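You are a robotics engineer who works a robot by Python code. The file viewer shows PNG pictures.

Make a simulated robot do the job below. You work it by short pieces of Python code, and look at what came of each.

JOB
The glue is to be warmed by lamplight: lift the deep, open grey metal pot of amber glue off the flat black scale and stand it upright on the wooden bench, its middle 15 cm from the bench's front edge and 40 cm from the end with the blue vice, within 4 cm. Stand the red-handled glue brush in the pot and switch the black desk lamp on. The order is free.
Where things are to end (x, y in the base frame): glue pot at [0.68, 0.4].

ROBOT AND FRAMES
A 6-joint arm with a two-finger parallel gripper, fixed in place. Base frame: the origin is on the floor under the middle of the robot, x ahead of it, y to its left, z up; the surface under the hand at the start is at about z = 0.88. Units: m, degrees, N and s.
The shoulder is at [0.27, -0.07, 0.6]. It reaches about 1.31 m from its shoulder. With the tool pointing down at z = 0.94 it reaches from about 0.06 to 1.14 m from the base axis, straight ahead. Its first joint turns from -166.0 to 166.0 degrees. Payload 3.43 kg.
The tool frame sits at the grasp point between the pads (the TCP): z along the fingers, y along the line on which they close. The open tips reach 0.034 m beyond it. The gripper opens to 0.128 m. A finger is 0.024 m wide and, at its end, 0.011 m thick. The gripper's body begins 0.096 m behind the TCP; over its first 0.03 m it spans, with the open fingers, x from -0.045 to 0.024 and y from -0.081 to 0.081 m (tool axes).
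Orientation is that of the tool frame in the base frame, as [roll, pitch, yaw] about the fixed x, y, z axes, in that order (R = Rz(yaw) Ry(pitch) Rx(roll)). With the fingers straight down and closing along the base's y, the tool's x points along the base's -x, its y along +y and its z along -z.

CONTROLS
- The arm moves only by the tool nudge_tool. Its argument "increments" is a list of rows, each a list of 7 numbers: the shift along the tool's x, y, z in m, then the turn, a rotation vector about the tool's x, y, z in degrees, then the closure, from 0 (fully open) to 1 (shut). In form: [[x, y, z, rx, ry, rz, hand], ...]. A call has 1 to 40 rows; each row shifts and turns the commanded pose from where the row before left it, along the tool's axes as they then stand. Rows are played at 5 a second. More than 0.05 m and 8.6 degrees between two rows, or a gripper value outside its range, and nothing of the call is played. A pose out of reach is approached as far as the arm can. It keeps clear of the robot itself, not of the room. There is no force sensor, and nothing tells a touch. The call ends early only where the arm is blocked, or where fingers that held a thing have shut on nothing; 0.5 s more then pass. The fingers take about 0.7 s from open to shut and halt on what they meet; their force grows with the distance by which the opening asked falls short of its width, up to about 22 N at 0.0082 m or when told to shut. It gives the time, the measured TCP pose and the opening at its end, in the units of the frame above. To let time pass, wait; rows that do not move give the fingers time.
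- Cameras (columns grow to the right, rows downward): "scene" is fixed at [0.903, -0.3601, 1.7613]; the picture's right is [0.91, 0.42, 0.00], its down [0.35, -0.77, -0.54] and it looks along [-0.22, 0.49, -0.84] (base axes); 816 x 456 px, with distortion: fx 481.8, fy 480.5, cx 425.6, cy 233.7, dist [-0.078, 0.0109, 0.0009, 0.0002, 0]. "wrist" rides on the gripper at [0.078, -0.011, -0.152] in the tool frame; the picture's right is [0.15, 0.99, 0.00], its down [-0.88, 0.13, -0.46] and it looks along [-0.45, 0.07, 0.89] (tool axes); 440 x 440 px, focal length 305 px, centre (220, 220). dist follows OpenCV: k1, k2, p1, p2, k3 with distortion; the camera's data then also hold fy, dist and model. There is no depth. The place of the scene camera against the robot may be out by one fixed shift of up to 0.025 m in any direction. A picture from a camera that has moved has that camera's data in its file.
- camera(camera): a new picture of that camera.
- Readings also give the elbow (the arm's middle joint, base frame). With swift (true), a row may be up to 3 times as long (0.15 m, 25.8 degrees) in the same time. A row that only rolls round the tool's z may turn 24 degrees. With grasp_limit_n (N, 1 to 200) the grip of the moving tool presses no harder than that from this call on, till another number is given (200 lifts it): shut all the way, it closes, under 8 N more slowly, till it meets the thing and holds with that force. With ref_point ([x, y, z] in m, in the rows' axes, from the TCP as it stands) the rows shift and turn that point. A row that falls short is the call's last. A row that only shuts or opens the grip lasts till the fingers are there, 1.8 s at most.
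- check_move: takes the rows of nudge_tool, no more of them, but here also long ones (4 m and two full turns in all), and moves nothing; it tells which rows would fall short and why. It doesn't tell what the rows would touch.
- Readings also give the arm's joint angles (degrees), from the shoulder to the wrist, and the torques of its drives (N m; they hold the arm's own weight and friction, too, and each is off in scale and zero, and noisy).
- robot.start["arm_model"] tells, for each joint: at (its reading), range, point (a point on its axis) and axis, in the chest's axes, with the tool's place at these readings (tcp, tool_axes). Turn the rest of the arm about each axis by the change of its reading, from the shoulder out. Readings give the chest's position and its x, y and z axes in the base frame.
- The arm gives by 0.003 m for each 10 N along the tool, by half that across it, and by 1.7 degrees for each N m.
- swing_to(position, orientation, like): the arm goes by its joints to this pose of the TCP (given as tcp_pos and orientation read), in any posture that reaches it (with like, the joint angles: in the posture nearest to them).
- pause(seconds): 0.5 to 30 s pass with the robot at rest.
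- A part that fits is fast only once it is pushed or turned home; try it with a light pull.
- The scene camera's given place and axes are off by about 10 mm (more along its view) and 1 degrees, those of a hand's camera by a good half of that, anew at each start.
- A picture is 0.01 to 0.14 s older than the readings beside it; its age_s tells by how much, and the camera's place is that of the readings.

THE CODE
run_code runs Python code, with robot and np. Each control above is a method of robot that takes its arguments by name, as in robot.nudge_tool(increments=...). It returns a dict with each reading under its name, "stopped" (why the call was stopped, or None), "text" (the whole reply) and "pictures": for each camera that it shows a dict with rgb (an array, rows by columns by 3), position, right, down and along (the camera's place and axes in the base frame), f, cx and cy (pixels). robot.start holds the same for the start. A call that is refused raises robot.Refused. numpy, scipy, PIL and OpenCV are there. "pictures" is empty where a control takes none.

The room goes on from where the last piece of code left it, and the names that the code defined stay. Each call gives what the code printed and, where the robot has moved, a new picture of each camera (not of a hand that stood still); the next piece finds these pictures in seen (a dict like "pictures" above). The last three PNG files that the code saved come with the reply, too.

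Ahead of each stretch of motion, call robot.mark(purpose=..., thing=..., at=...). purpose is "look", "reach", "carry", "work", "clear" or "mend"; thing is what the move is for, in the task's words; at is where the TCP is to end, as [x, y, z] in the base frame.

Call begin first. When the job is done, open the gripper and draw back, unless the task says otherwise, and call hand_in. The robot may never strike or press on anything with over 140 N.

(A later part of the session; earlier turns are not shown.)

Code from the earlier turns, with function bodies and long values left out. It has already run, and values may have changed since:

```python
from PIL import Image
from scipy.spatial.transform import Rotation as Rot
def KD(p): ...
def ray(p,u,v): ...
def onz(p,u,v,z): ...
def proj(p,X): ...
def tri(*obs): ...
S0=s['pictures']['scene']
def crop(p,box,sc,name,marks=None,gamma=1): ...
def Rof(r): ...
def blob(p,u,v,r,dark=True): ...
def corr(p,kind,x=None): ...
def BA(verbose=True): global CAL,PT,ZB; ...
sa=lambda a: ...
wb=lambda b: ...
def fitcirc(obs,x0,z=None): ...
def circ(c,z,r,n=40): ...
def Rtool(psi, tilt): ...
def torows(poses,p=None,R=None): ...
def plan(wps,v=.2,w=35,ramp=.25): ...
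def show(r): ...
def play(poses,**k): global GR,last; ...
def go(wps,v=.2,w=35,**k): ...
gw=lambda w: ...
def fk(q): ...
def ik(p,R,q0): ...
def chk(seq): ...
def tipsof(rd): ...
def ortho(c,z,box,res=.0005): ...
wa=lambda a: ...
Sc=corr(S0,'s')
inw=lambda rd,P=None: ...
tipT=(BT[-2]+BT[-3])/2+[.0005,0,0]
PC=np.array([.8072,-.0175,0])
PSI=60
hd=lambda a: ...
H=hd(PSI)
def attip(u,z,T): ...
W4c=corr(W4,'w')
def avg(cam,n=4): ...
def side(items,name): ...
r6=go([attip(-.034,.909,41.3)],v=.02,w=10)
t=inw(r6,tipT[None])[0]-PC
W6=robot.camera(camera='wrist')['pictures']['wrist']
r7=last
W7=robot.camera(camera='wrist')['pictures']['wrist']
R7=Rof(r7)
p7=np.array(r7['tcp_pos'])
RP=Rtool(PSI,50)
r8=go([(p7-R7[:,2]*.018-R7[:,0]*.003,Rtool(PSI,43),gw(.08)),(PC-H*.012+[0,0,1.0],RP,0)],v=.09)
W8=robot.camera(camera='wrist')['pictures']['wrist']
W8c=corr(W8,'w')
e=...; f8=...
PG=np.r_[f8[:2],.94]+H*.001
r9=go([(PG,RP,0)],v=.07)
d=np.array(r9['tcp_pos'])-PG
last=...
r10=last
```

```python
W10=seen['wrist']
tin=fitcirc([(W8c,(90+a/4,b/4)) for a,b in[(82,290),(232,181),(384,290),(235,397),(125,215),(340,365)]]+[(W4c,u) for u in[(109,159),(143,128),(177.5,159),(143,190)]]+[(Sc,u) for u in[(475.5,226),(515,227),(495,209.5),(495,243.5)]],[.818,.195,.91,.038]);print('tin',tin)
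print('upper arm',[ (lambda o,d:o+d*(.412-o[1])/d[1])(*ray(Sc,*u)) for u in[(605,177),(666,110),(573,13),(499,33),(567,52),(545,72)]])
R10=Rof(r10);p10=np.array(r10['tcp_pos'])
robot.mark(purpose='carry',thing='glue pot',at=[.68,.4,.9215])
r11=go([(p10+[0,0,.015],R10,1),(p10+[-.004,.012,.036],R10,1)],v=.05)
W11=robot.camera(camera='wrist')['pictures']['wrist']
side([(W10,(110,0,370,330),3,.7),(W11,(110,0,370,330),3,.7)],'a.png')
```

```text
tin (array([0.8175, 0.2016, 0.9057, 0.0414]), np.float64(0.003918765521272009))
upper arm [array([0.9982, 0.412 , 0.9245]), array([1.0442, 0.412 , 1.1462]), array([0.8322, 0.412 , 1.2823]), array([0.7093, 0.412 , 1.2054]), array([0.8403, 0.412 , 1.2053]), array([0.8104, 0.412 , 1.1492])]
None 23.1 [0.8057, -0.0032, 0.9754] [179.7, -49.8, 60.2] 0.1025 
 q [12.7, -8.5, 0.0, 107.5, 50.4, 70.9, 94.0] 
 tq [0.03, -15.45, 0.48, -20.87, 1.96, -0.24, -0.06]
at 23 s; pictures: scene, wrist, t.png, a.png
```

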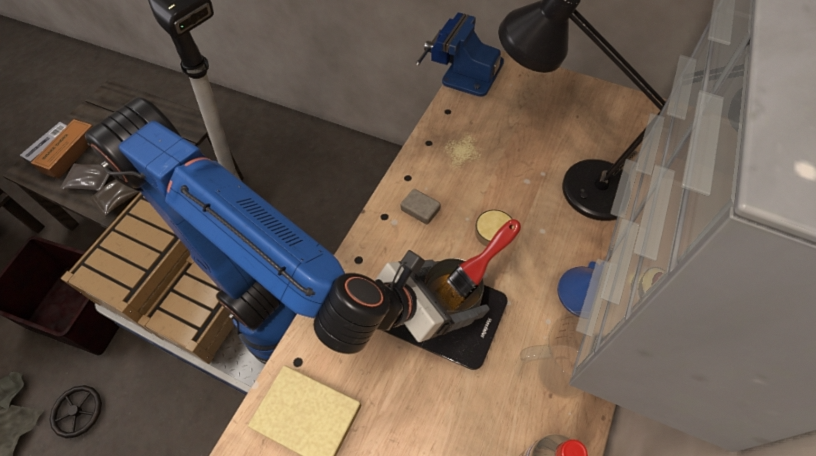

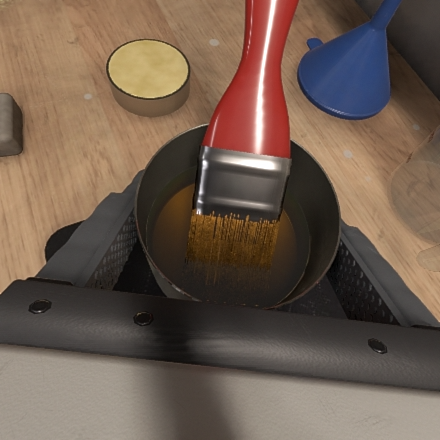

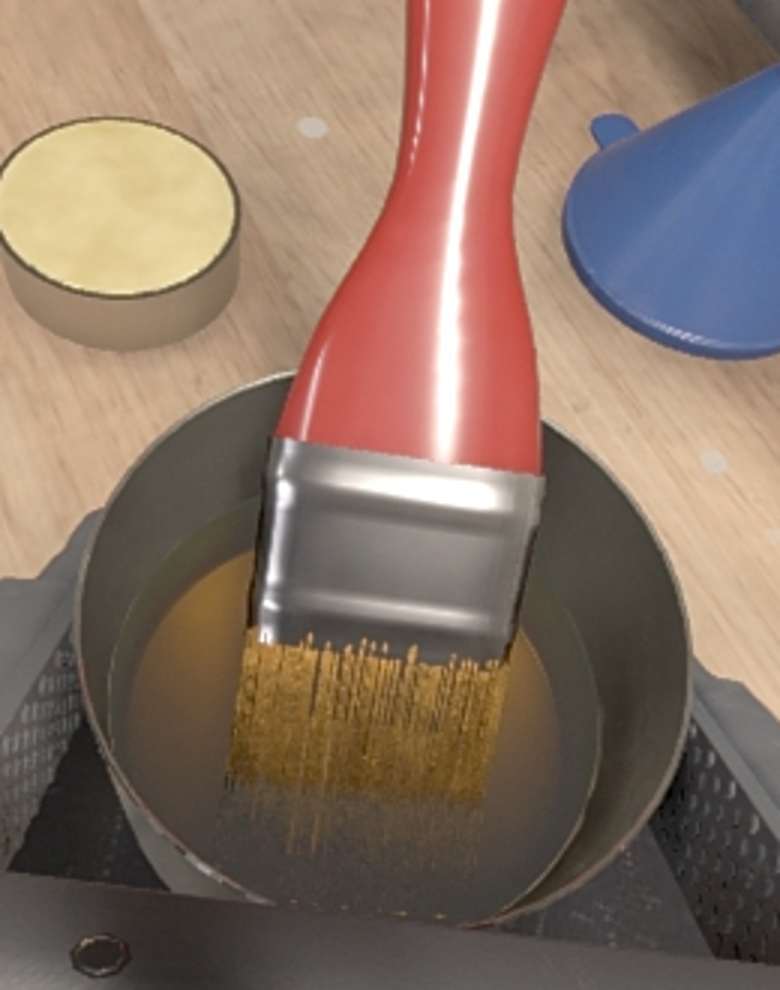

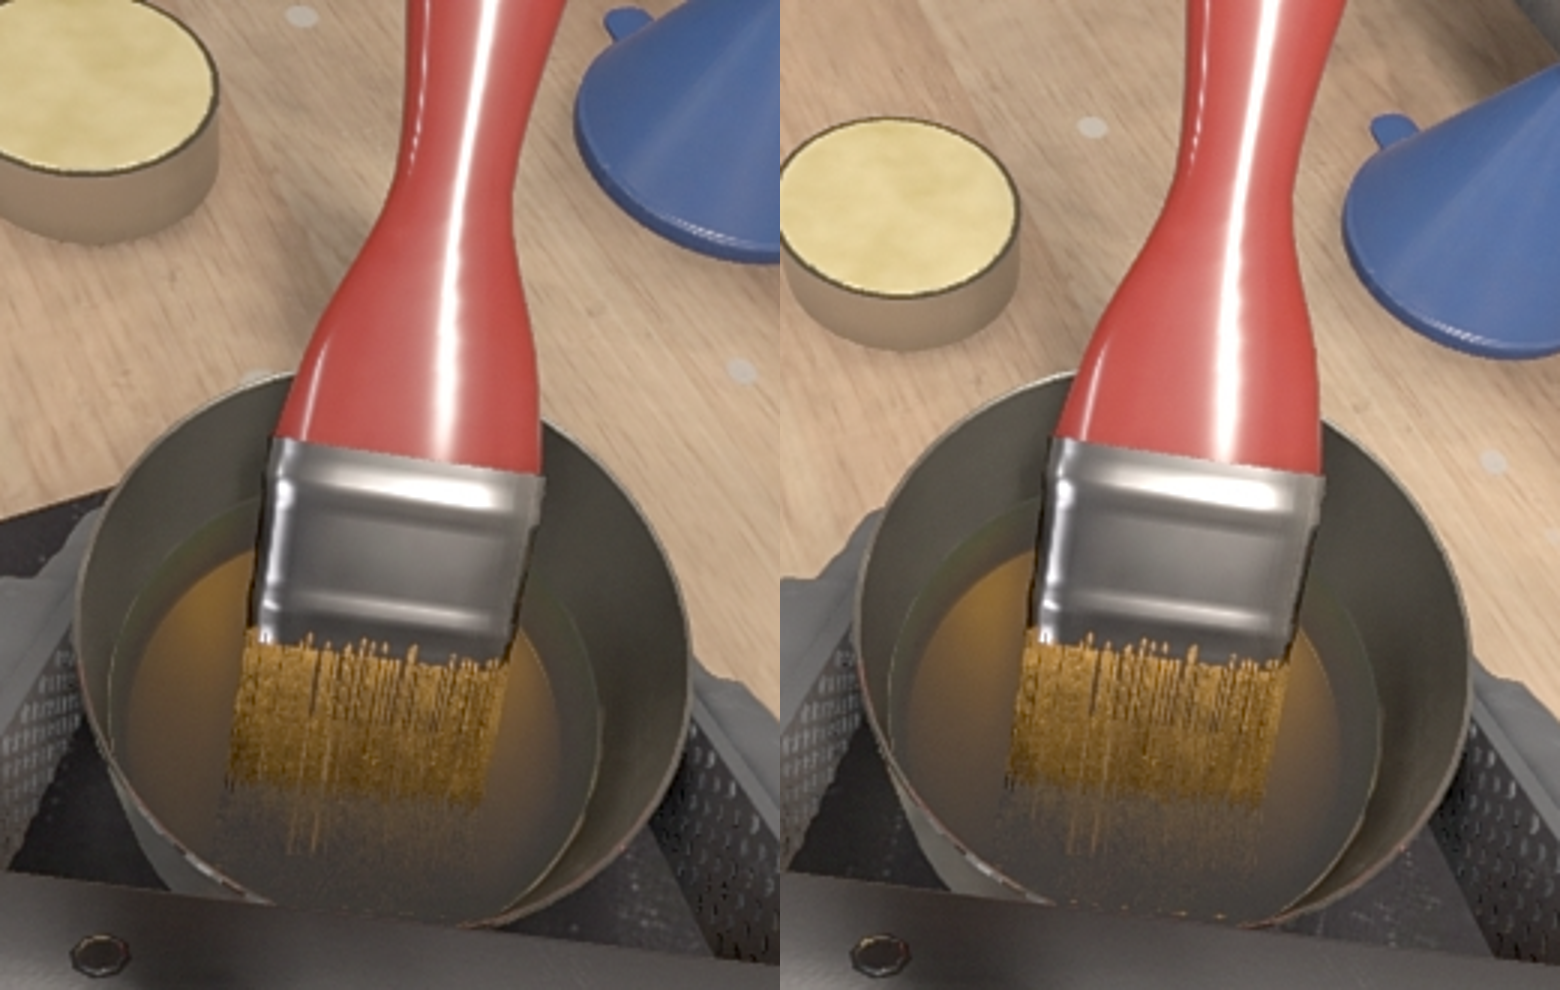

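```python
def side(items,name):
    ims=[]
    for it in items: crop(*it[:3],name,gamma=it[3],marks=it[4] if len(it)>4 else None);ims.append(np.array(Image.open(name)))
    Image.fromarray(np.hstack(ims)).save(name)
Rz=lambda a:Rot.from_euler('z',a,degrees=True).as_matrix()
RG=Rz(8)@R10
wps=[([.735,.2,.978],Rz(4)@R10,1),([.693,.35,.968],Rz(7)@R10,1),([.681,.401,.936],RG,1)]
chk(wps)
ps=plan(wps,v=.12,ramp=.3);print(len(ps))
r12=play(ps)
```

```text
[0.735 0.2   0.978] [-14. -14.   0. 112.  46.  55. 112.] elbow [ 0.18 -0.09  1.17] wrist [0.652 0.028 1.14 ]
[0.693 0.35  0.968] [-35. -11.   0. 111.  38.  42. 128.] elbow [ 0.22 -0.11  1.17] wrist [0.619 0.174 1.13 ]
[0.681 0.401 0.936] [-41.  -8.   0. 112.  37.  36. 130.] elbow [ 0.24 -0.09  1.17] wrist [0.61  0.223 1.098]
every row is in reach
26
None 29.3 [0.6811, 0.4007, 0.9359] [180.0, -49.5, 68.1] 0.1025 
 q [-40.9, -8.0, 0.0, 111.8, 36.4, 35.7, 130.5] 
 tq [0.02, -17.48, 0.13, -22.24, 0.89, -1.32, 0.06]
at 29 s; pictures: scene, wrist
```

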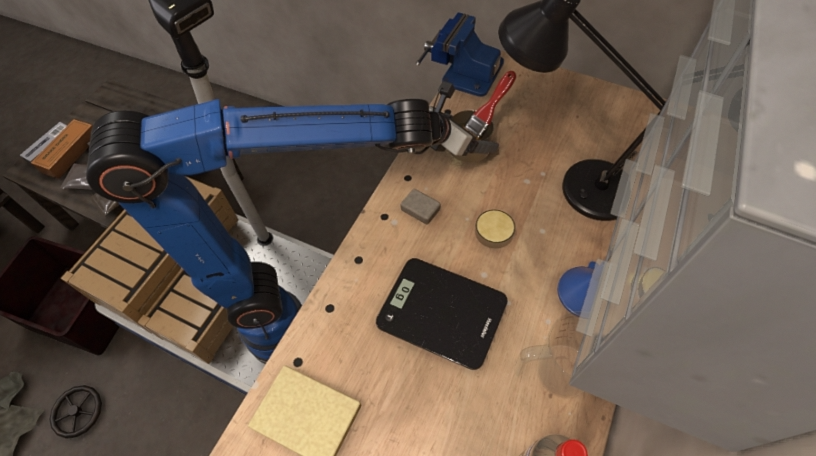

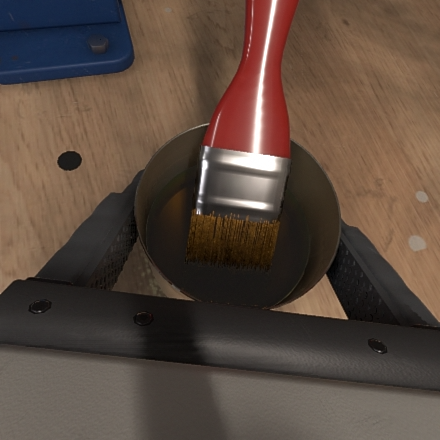

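```python
W12=seen['wrist']
r13=go([([.6805,.4005,.9205],RG,1)],v=.02)
W13=robot.camera(camera='wrist')['pictures']['wrist']
side([(W12,(110,0,370,330),3,.7),(W13,(110,0,370,330),3,.7)],'a.png')
```

```text
None 30.7 [0.6809, 0.4004, 0.9209] [-179.9, -49.8, 68.1] 0.1025 
 q [-40.9, -7.9, 0.0, 113.4, 38.3, 34.3, 128.5] 
 tq [-0.22, -14.35, 0.16, -19.85, 0.63, -0.71, 0.21]
at 31 s; pictures: scene, wrist, a.png
```

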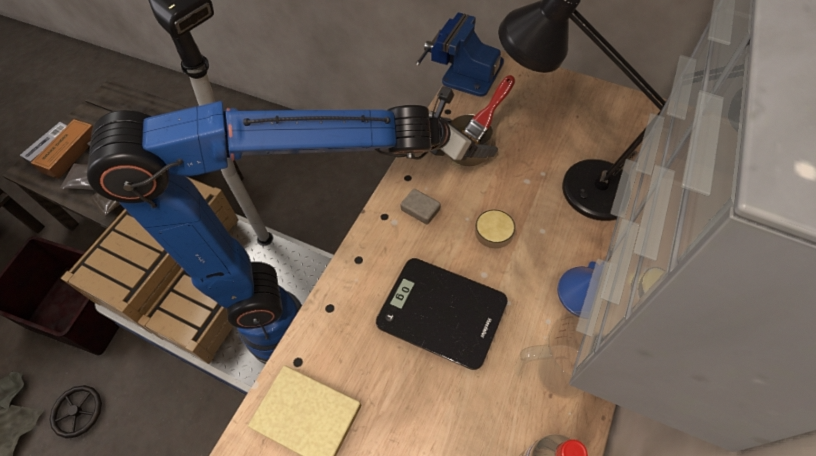

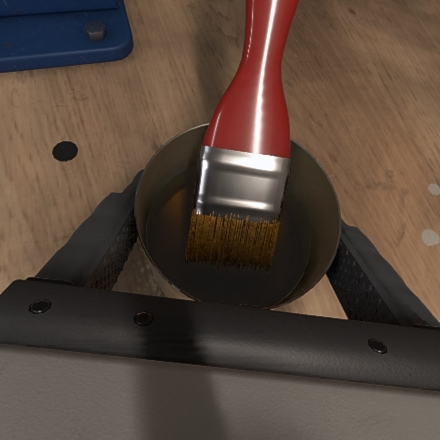

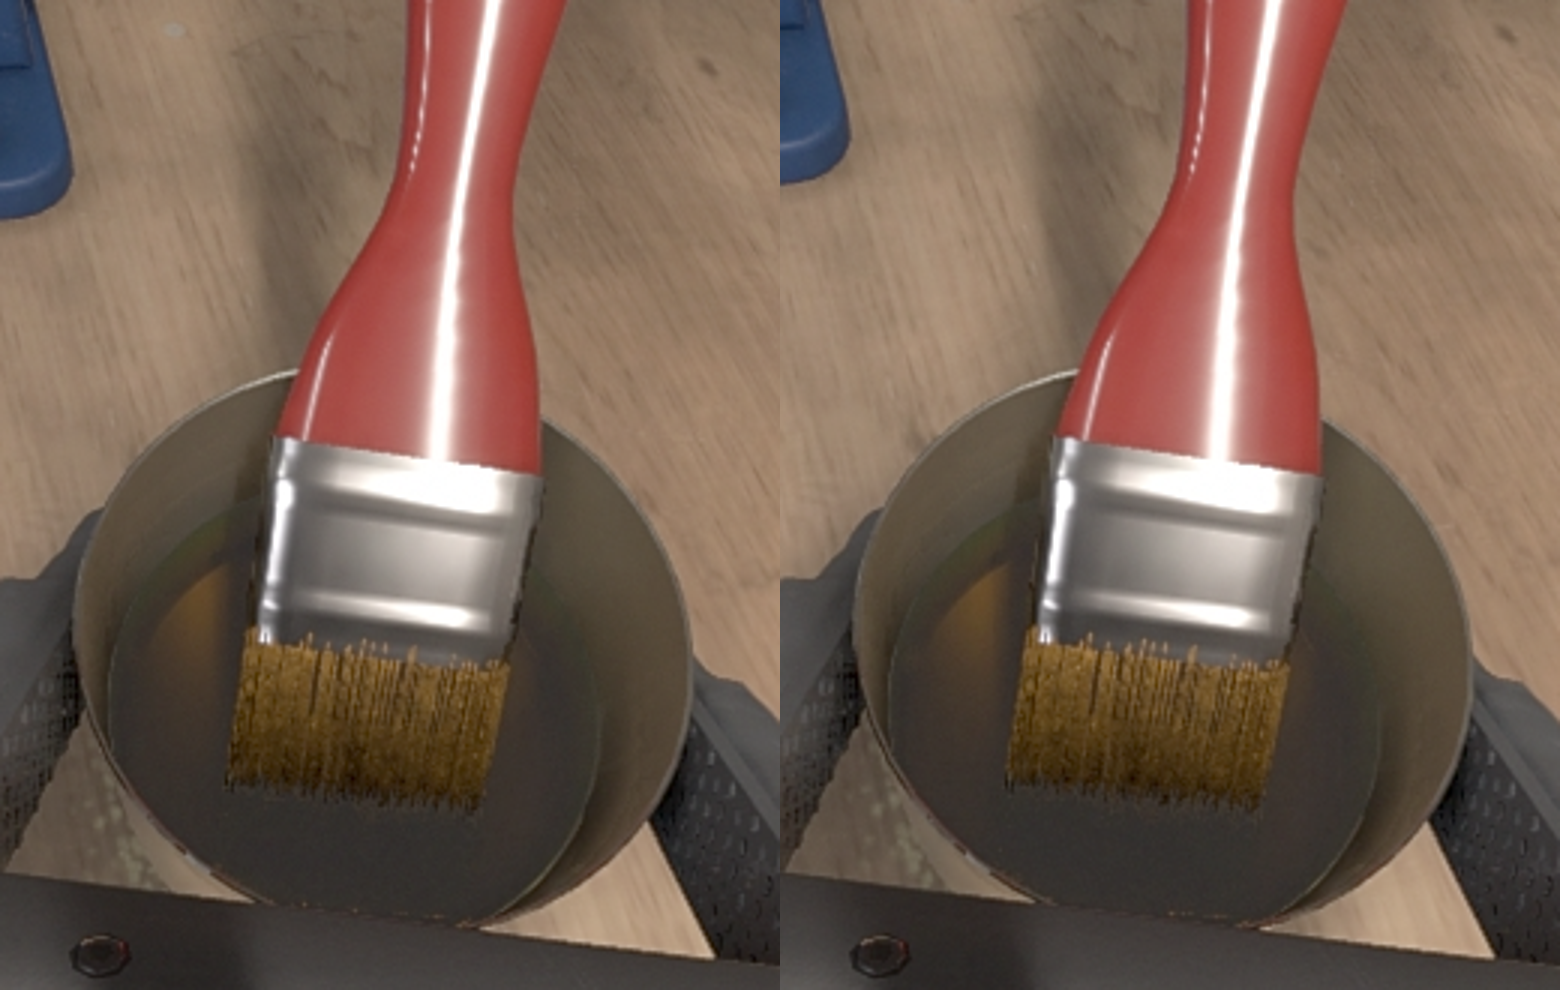

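```python
for z in(.9,.905,.91): print(onz(W4c,207.25,27.75,z),onz(Sc,583.8,194.9,z))
BTN=onz(W4c,207.25,27.75,.905)
RL=Rtool(57,35);HL=hd(57);edge=np.array([-.011,0,.034])
pre=BTN-HL*.045+[0,0,.035]-RL@edge
p13=np.array(r13['tcp_pos']);R13=Rof(r13);HG=hd(68)
wps=[(p13-HG*.04+[0,0,.045],R13,0),(p13-HG*.08+[0,0,.08],R13,0)]
wps2=[([.78,.285,1.0],Rtool(64,45),.5),(pre,RL,1)]
chk(wps+wps2+[(BTN-RL@edge,RL,1)])
robot.mark(purpose='clear',thing='glue pot',at=wps[-1][0].tolist())
last=robot.nudge_tool(increments=[[0]*6+[gw(.106)],[0]*6+[0]]);GR=0.;show(last)
r14=go(wps,v=.12)
W14=robot.camera(camera='wrist')['pictures']['wrist']
```

```text
[0.972  0.3686 0.9   ] [0.9684 0.3635 0.9   ]
[0.9698 0.3638 0.905 ] [0.9681 0.3592 0.905 ]
[0.9675 0.3591 0.91  ] [0.9677 0.355  0.91  ]
[0.666 0.363 0.966] [-38. -12.   0. 112.  36.  40. 130.] elbow [ 0.21 -0.12  1.17] wrist [0.595 0.185 1.128]
[0.651 0.326 1.001] [-35. -16.   0. 111.  36.  46. 131.] elbow [ 0.18 -0.13  1.16] wrist [0.58  0.148 1.163]
[0.78  0.285 1.   ] [-24.  -6.   0. 101.  34.  53. 127.] elbow [ 0.26 -0.08  1.17] wrist [0.702 0.125 1.178]
[0.94  0.317 0.974] [-24.  12.   0.  80.  21.  59. 141.] elbow [ 0.42 -0.    1.15] wrist [0.861 0.197 1.18 ]
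[0.964 0.355 0.939] [-26.  16.   0.  79.  21.  56. 142.] elbow [0.45 0.02 1.14] wrist [0.886 0.234 1.145]
every row is in reach
None 31.6 [0.6806, 0.4012, 0.9214] [179.9, -49.6, 68.2] 0.1279 
 q [-41.1, -7.9, 0.0, 113.4, 38.0, 34.2, 128.7] 
 tq [0.33, -13.44, 0.29, -18.98, 0.58, -0.64, -0.03]
None 33.5 [0.6504, 0.3268, 0.9989] [-179.3, -49.9, 67.7] 0.1279 
 q [-35.1, -15.7, 0.0, 110.9, 35.8, 46.0, 130.8] 
 tq [-0.31, -6.47, 0.43, -19.29, 0.55, -0.69, 0.03]
at 33 s; pictures: scene, wrist
```

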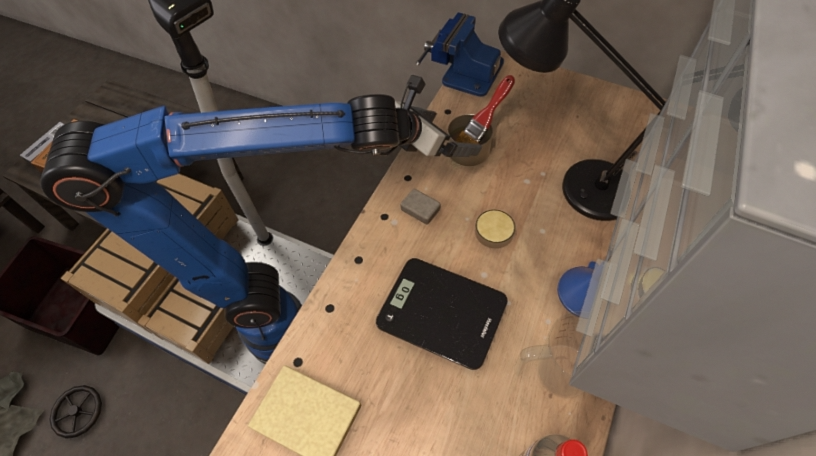

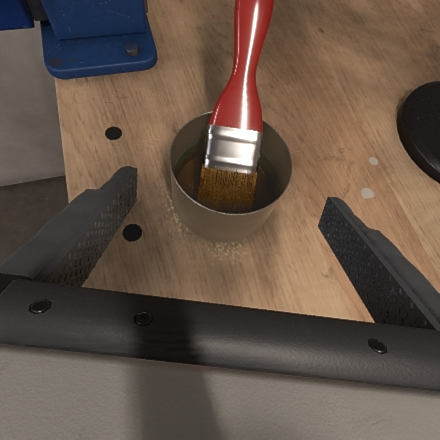

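```python
W14=seen['wrist'];W14c=corr(W14,'w')
print('pot',fitcirc([(W14c,u) for u in[(170,160),(292,165),(230,214),(186,126),(275,128),(188,197),(275,199)]],[.68,.4,.946,.051],z=.946),'edge',onz(W14c,60,125,ZB))
robot.mark(purpose='reach',thing='black desk lamp',at=pre.tolist())
r15=go(wps2,v=.17)
W15=avg('wrist',3);W15c=corr(W15,'w')
crop(W15,(130,40,350,260),5,'a.png',gamma=.55,marks=proj(W15c,[BTN]+tipsof(r15)))
```

```text
pot (array([0.6815, 0.4042, 0.946 , 0.0521]), np.float64(0.0014781237032387429)) edge [0.5303 0.5266 0.8786]
None 36.5 [0.9422, 0.317, 0.9784] [179.8, -35.1, 57.1] 0.0003 
 q [-24.2, 11.6, 0.0, 79.7, 20.9, 59.8, 141.1] 
 tq [-0.84, -33.39, 0.37, -18.49, 0.44, -0.77, 0.03]
at 36 s; pictures: scene, wrist, a.png
```

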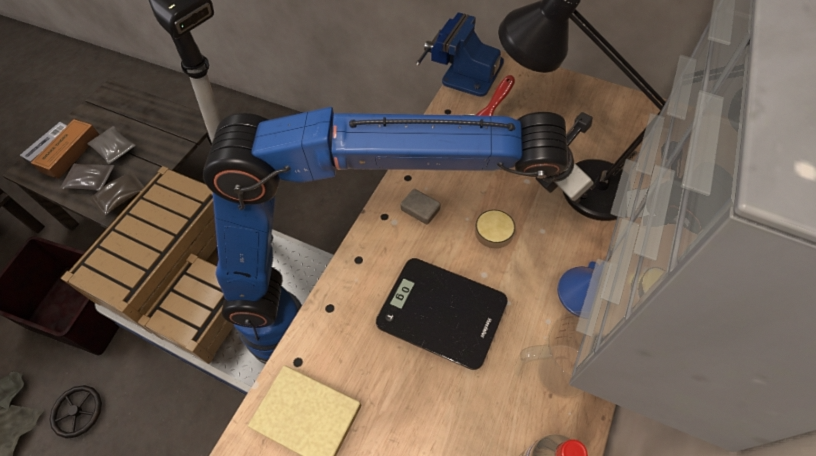

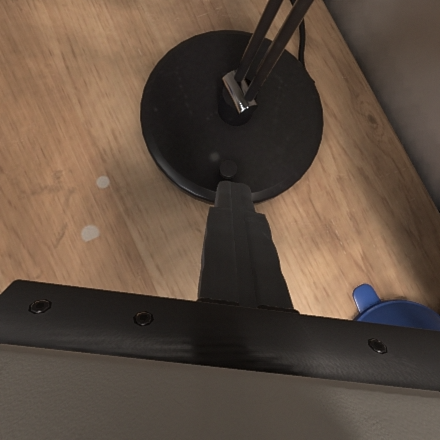

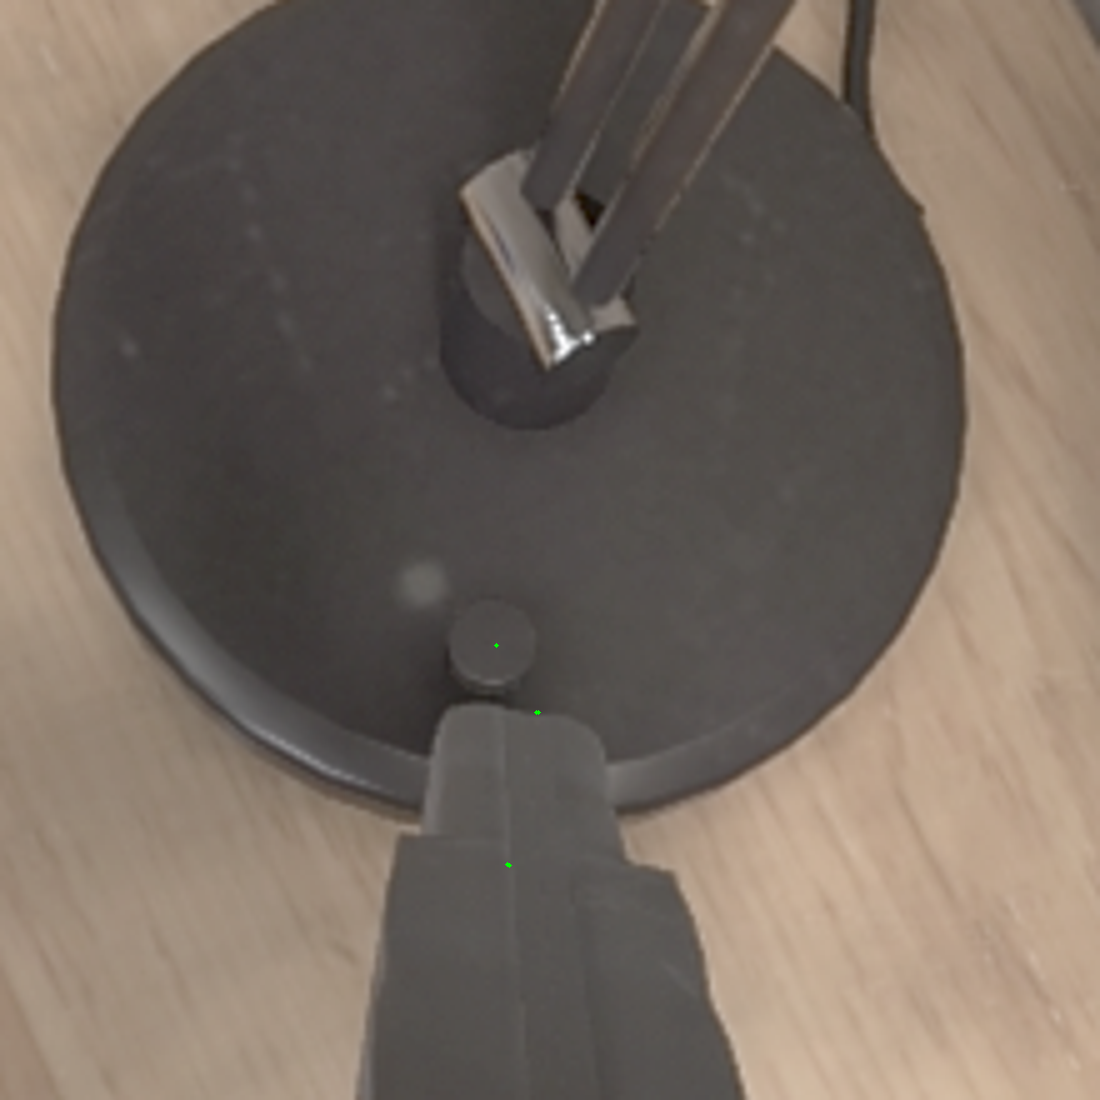

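```python
b15=(130+492/5,40+642/5);l15=(130+423/5,40+584/5)
print('btn',tri((W15c,*b15),(W4c,207.25,27.75)),'led',tri((W15c,*l15),(W4c,199.6,23.1)))
for a,b in[((103,182.5),(132.02,37.76)),((90,233),(122.13,63.34))]:
    a=blob(W15,*a,13,False);print('spot',tri((W15c,*a),(W4c,*b)),onz(W15c,*a,ZB))
print('scene btn',tri((W15c,*b15),(Sc,583.8,194.9)))
```

```text
btn (array([0.9698, 0.3646, 0.9042]), [0.0003, 0.0003]) led (array([0.9644, 0.3797, 0.8999]), [0.0002, 0.0002])
spot (array([0.8679, 0.4048, 0.8798]), [0.0001, 0.0001]) [0.8678 0.4052 0.8786]
spot (array([0.8403, 0.3679, 0.8788]), [0.0002, 0.0002]) [0.8404 0.3678 0.8786]
scene btn (array([0.9698, 0.3657, 0.8982]), [0.0013, 0.0013])
at 36 s; pictures: none, as the robot has not moved
```

```python
BTN=np.array([.9698,.3646,.904]);edge=np.array([-.0105,-.0015,.034])
at=lambda dz:BTN+[0,0,dz]-RL@edge
robot.mark(purpose='work',thing='black desk lamp',at=at(-.004).tolist())
ps=plan([(at(.014),RL,1)],v=.07)+[(at(z),RL,1) for z in(.008,.003,0,-.002,-.004)]
r16=play(ps)
print('edge',np.array(r16['tcp_pos'])+Rof(r16)@edge)
```

```text
None 38.7 [0.9638, 0.353, 0.9377] [179.7, -35.3, 57.3] 0.0003 
 q [-26.3, 15.2, 0.0, 79.7, 20.7, 55.3, 141.8] 
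 tq [-0.75, -24.82, 0.31, -10.67, -0.24, 0.76, -0.02]
edge [0.9687 0.363  0.9039]
at 39 s; pictures: scene, wrist
```

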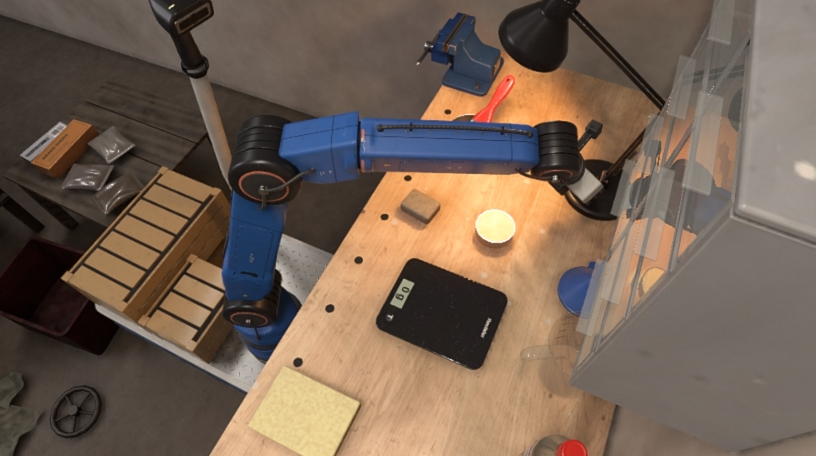

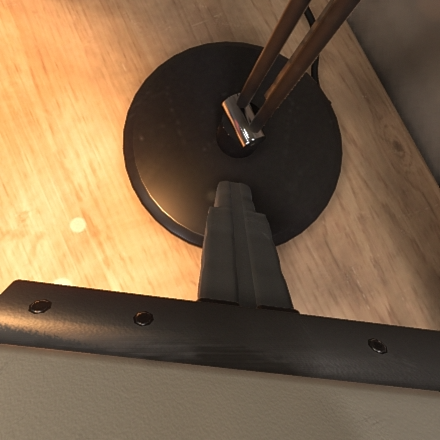

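```python
end=np.array([.82,.16,1.04])
wps=[(at(.02)-HL*.004,RL,1),(at(.055)-HL*.06,RL,.8),(end,RL,0)]
robot.mark(purpose='clear',thing='black desk lamp',at=end.tolist())
r17=go(wps,v=.17)
SF=avg('scene',3)
side([(S0,(370,0,670,300),2.6,1),(SF,(370,0,670,300),2.6,1,proj(Sc,circ([.68,.4],.946,.052,16)))],'a.png')
side([(S0,(240,220,640,456),2,1),(SF,(240,220,640,456),2,1)],'b.png')
```

```text
None 41.9 [0.8202, 0.1609, 1.0342] [-179.7, -34.8, 56.8] 0.128 
 q [-13.2, -4.5, 0.0, 91.8, 25.3, 68.2, 131.9] 
 tq [-0.42, -16.75, 0.25, -18.88, 0.51, -0.61, -0.01]
at 42 s; pictures: scene, wrist, a.png, b.png
```

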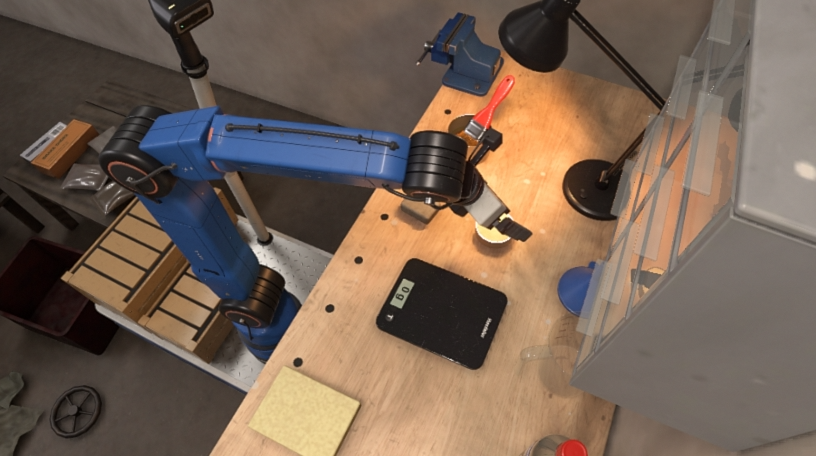

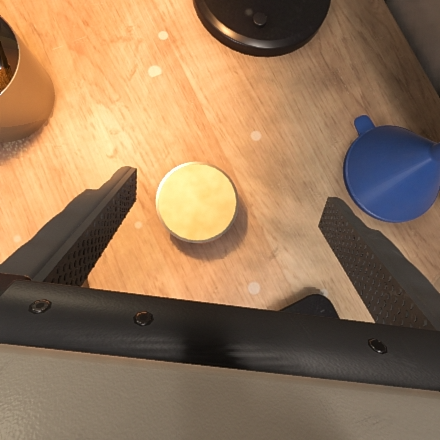

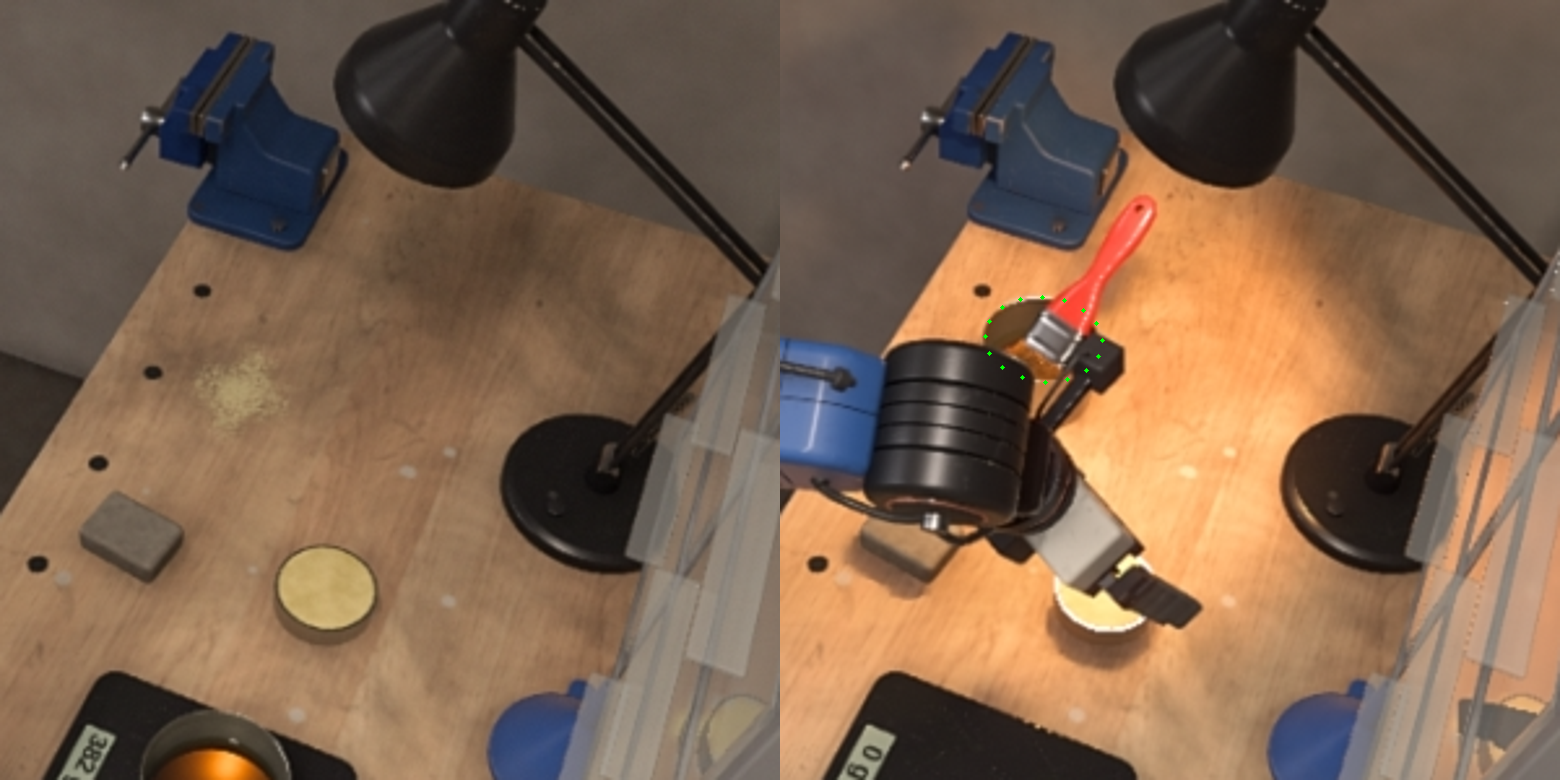

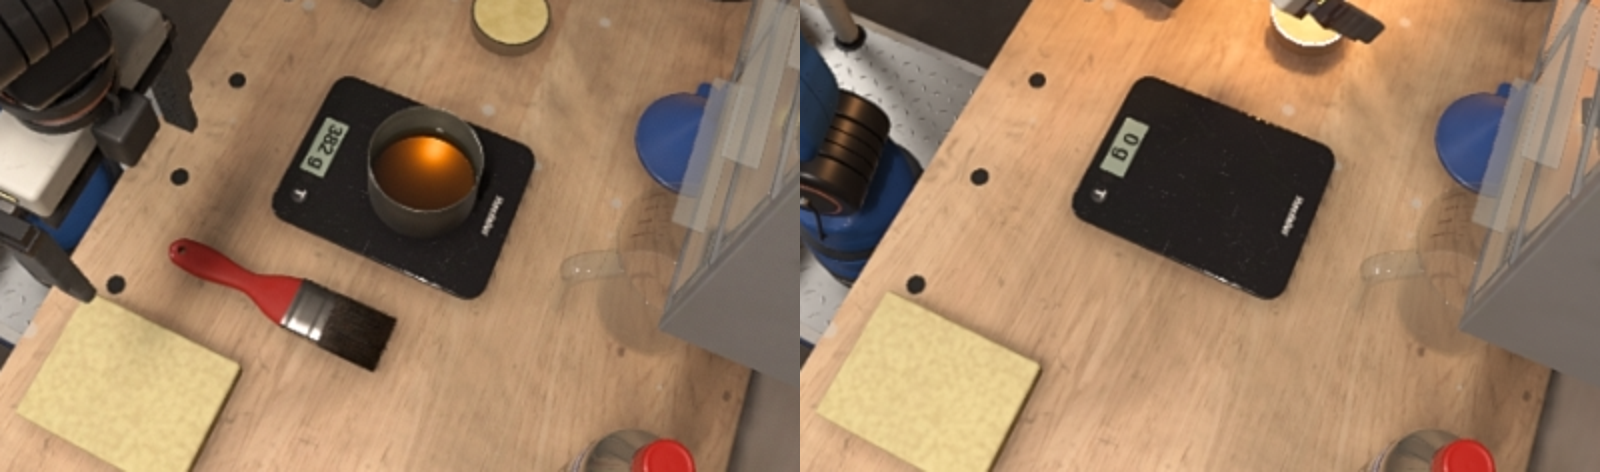

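Request:
hand_in()

```text
Handed in.
```

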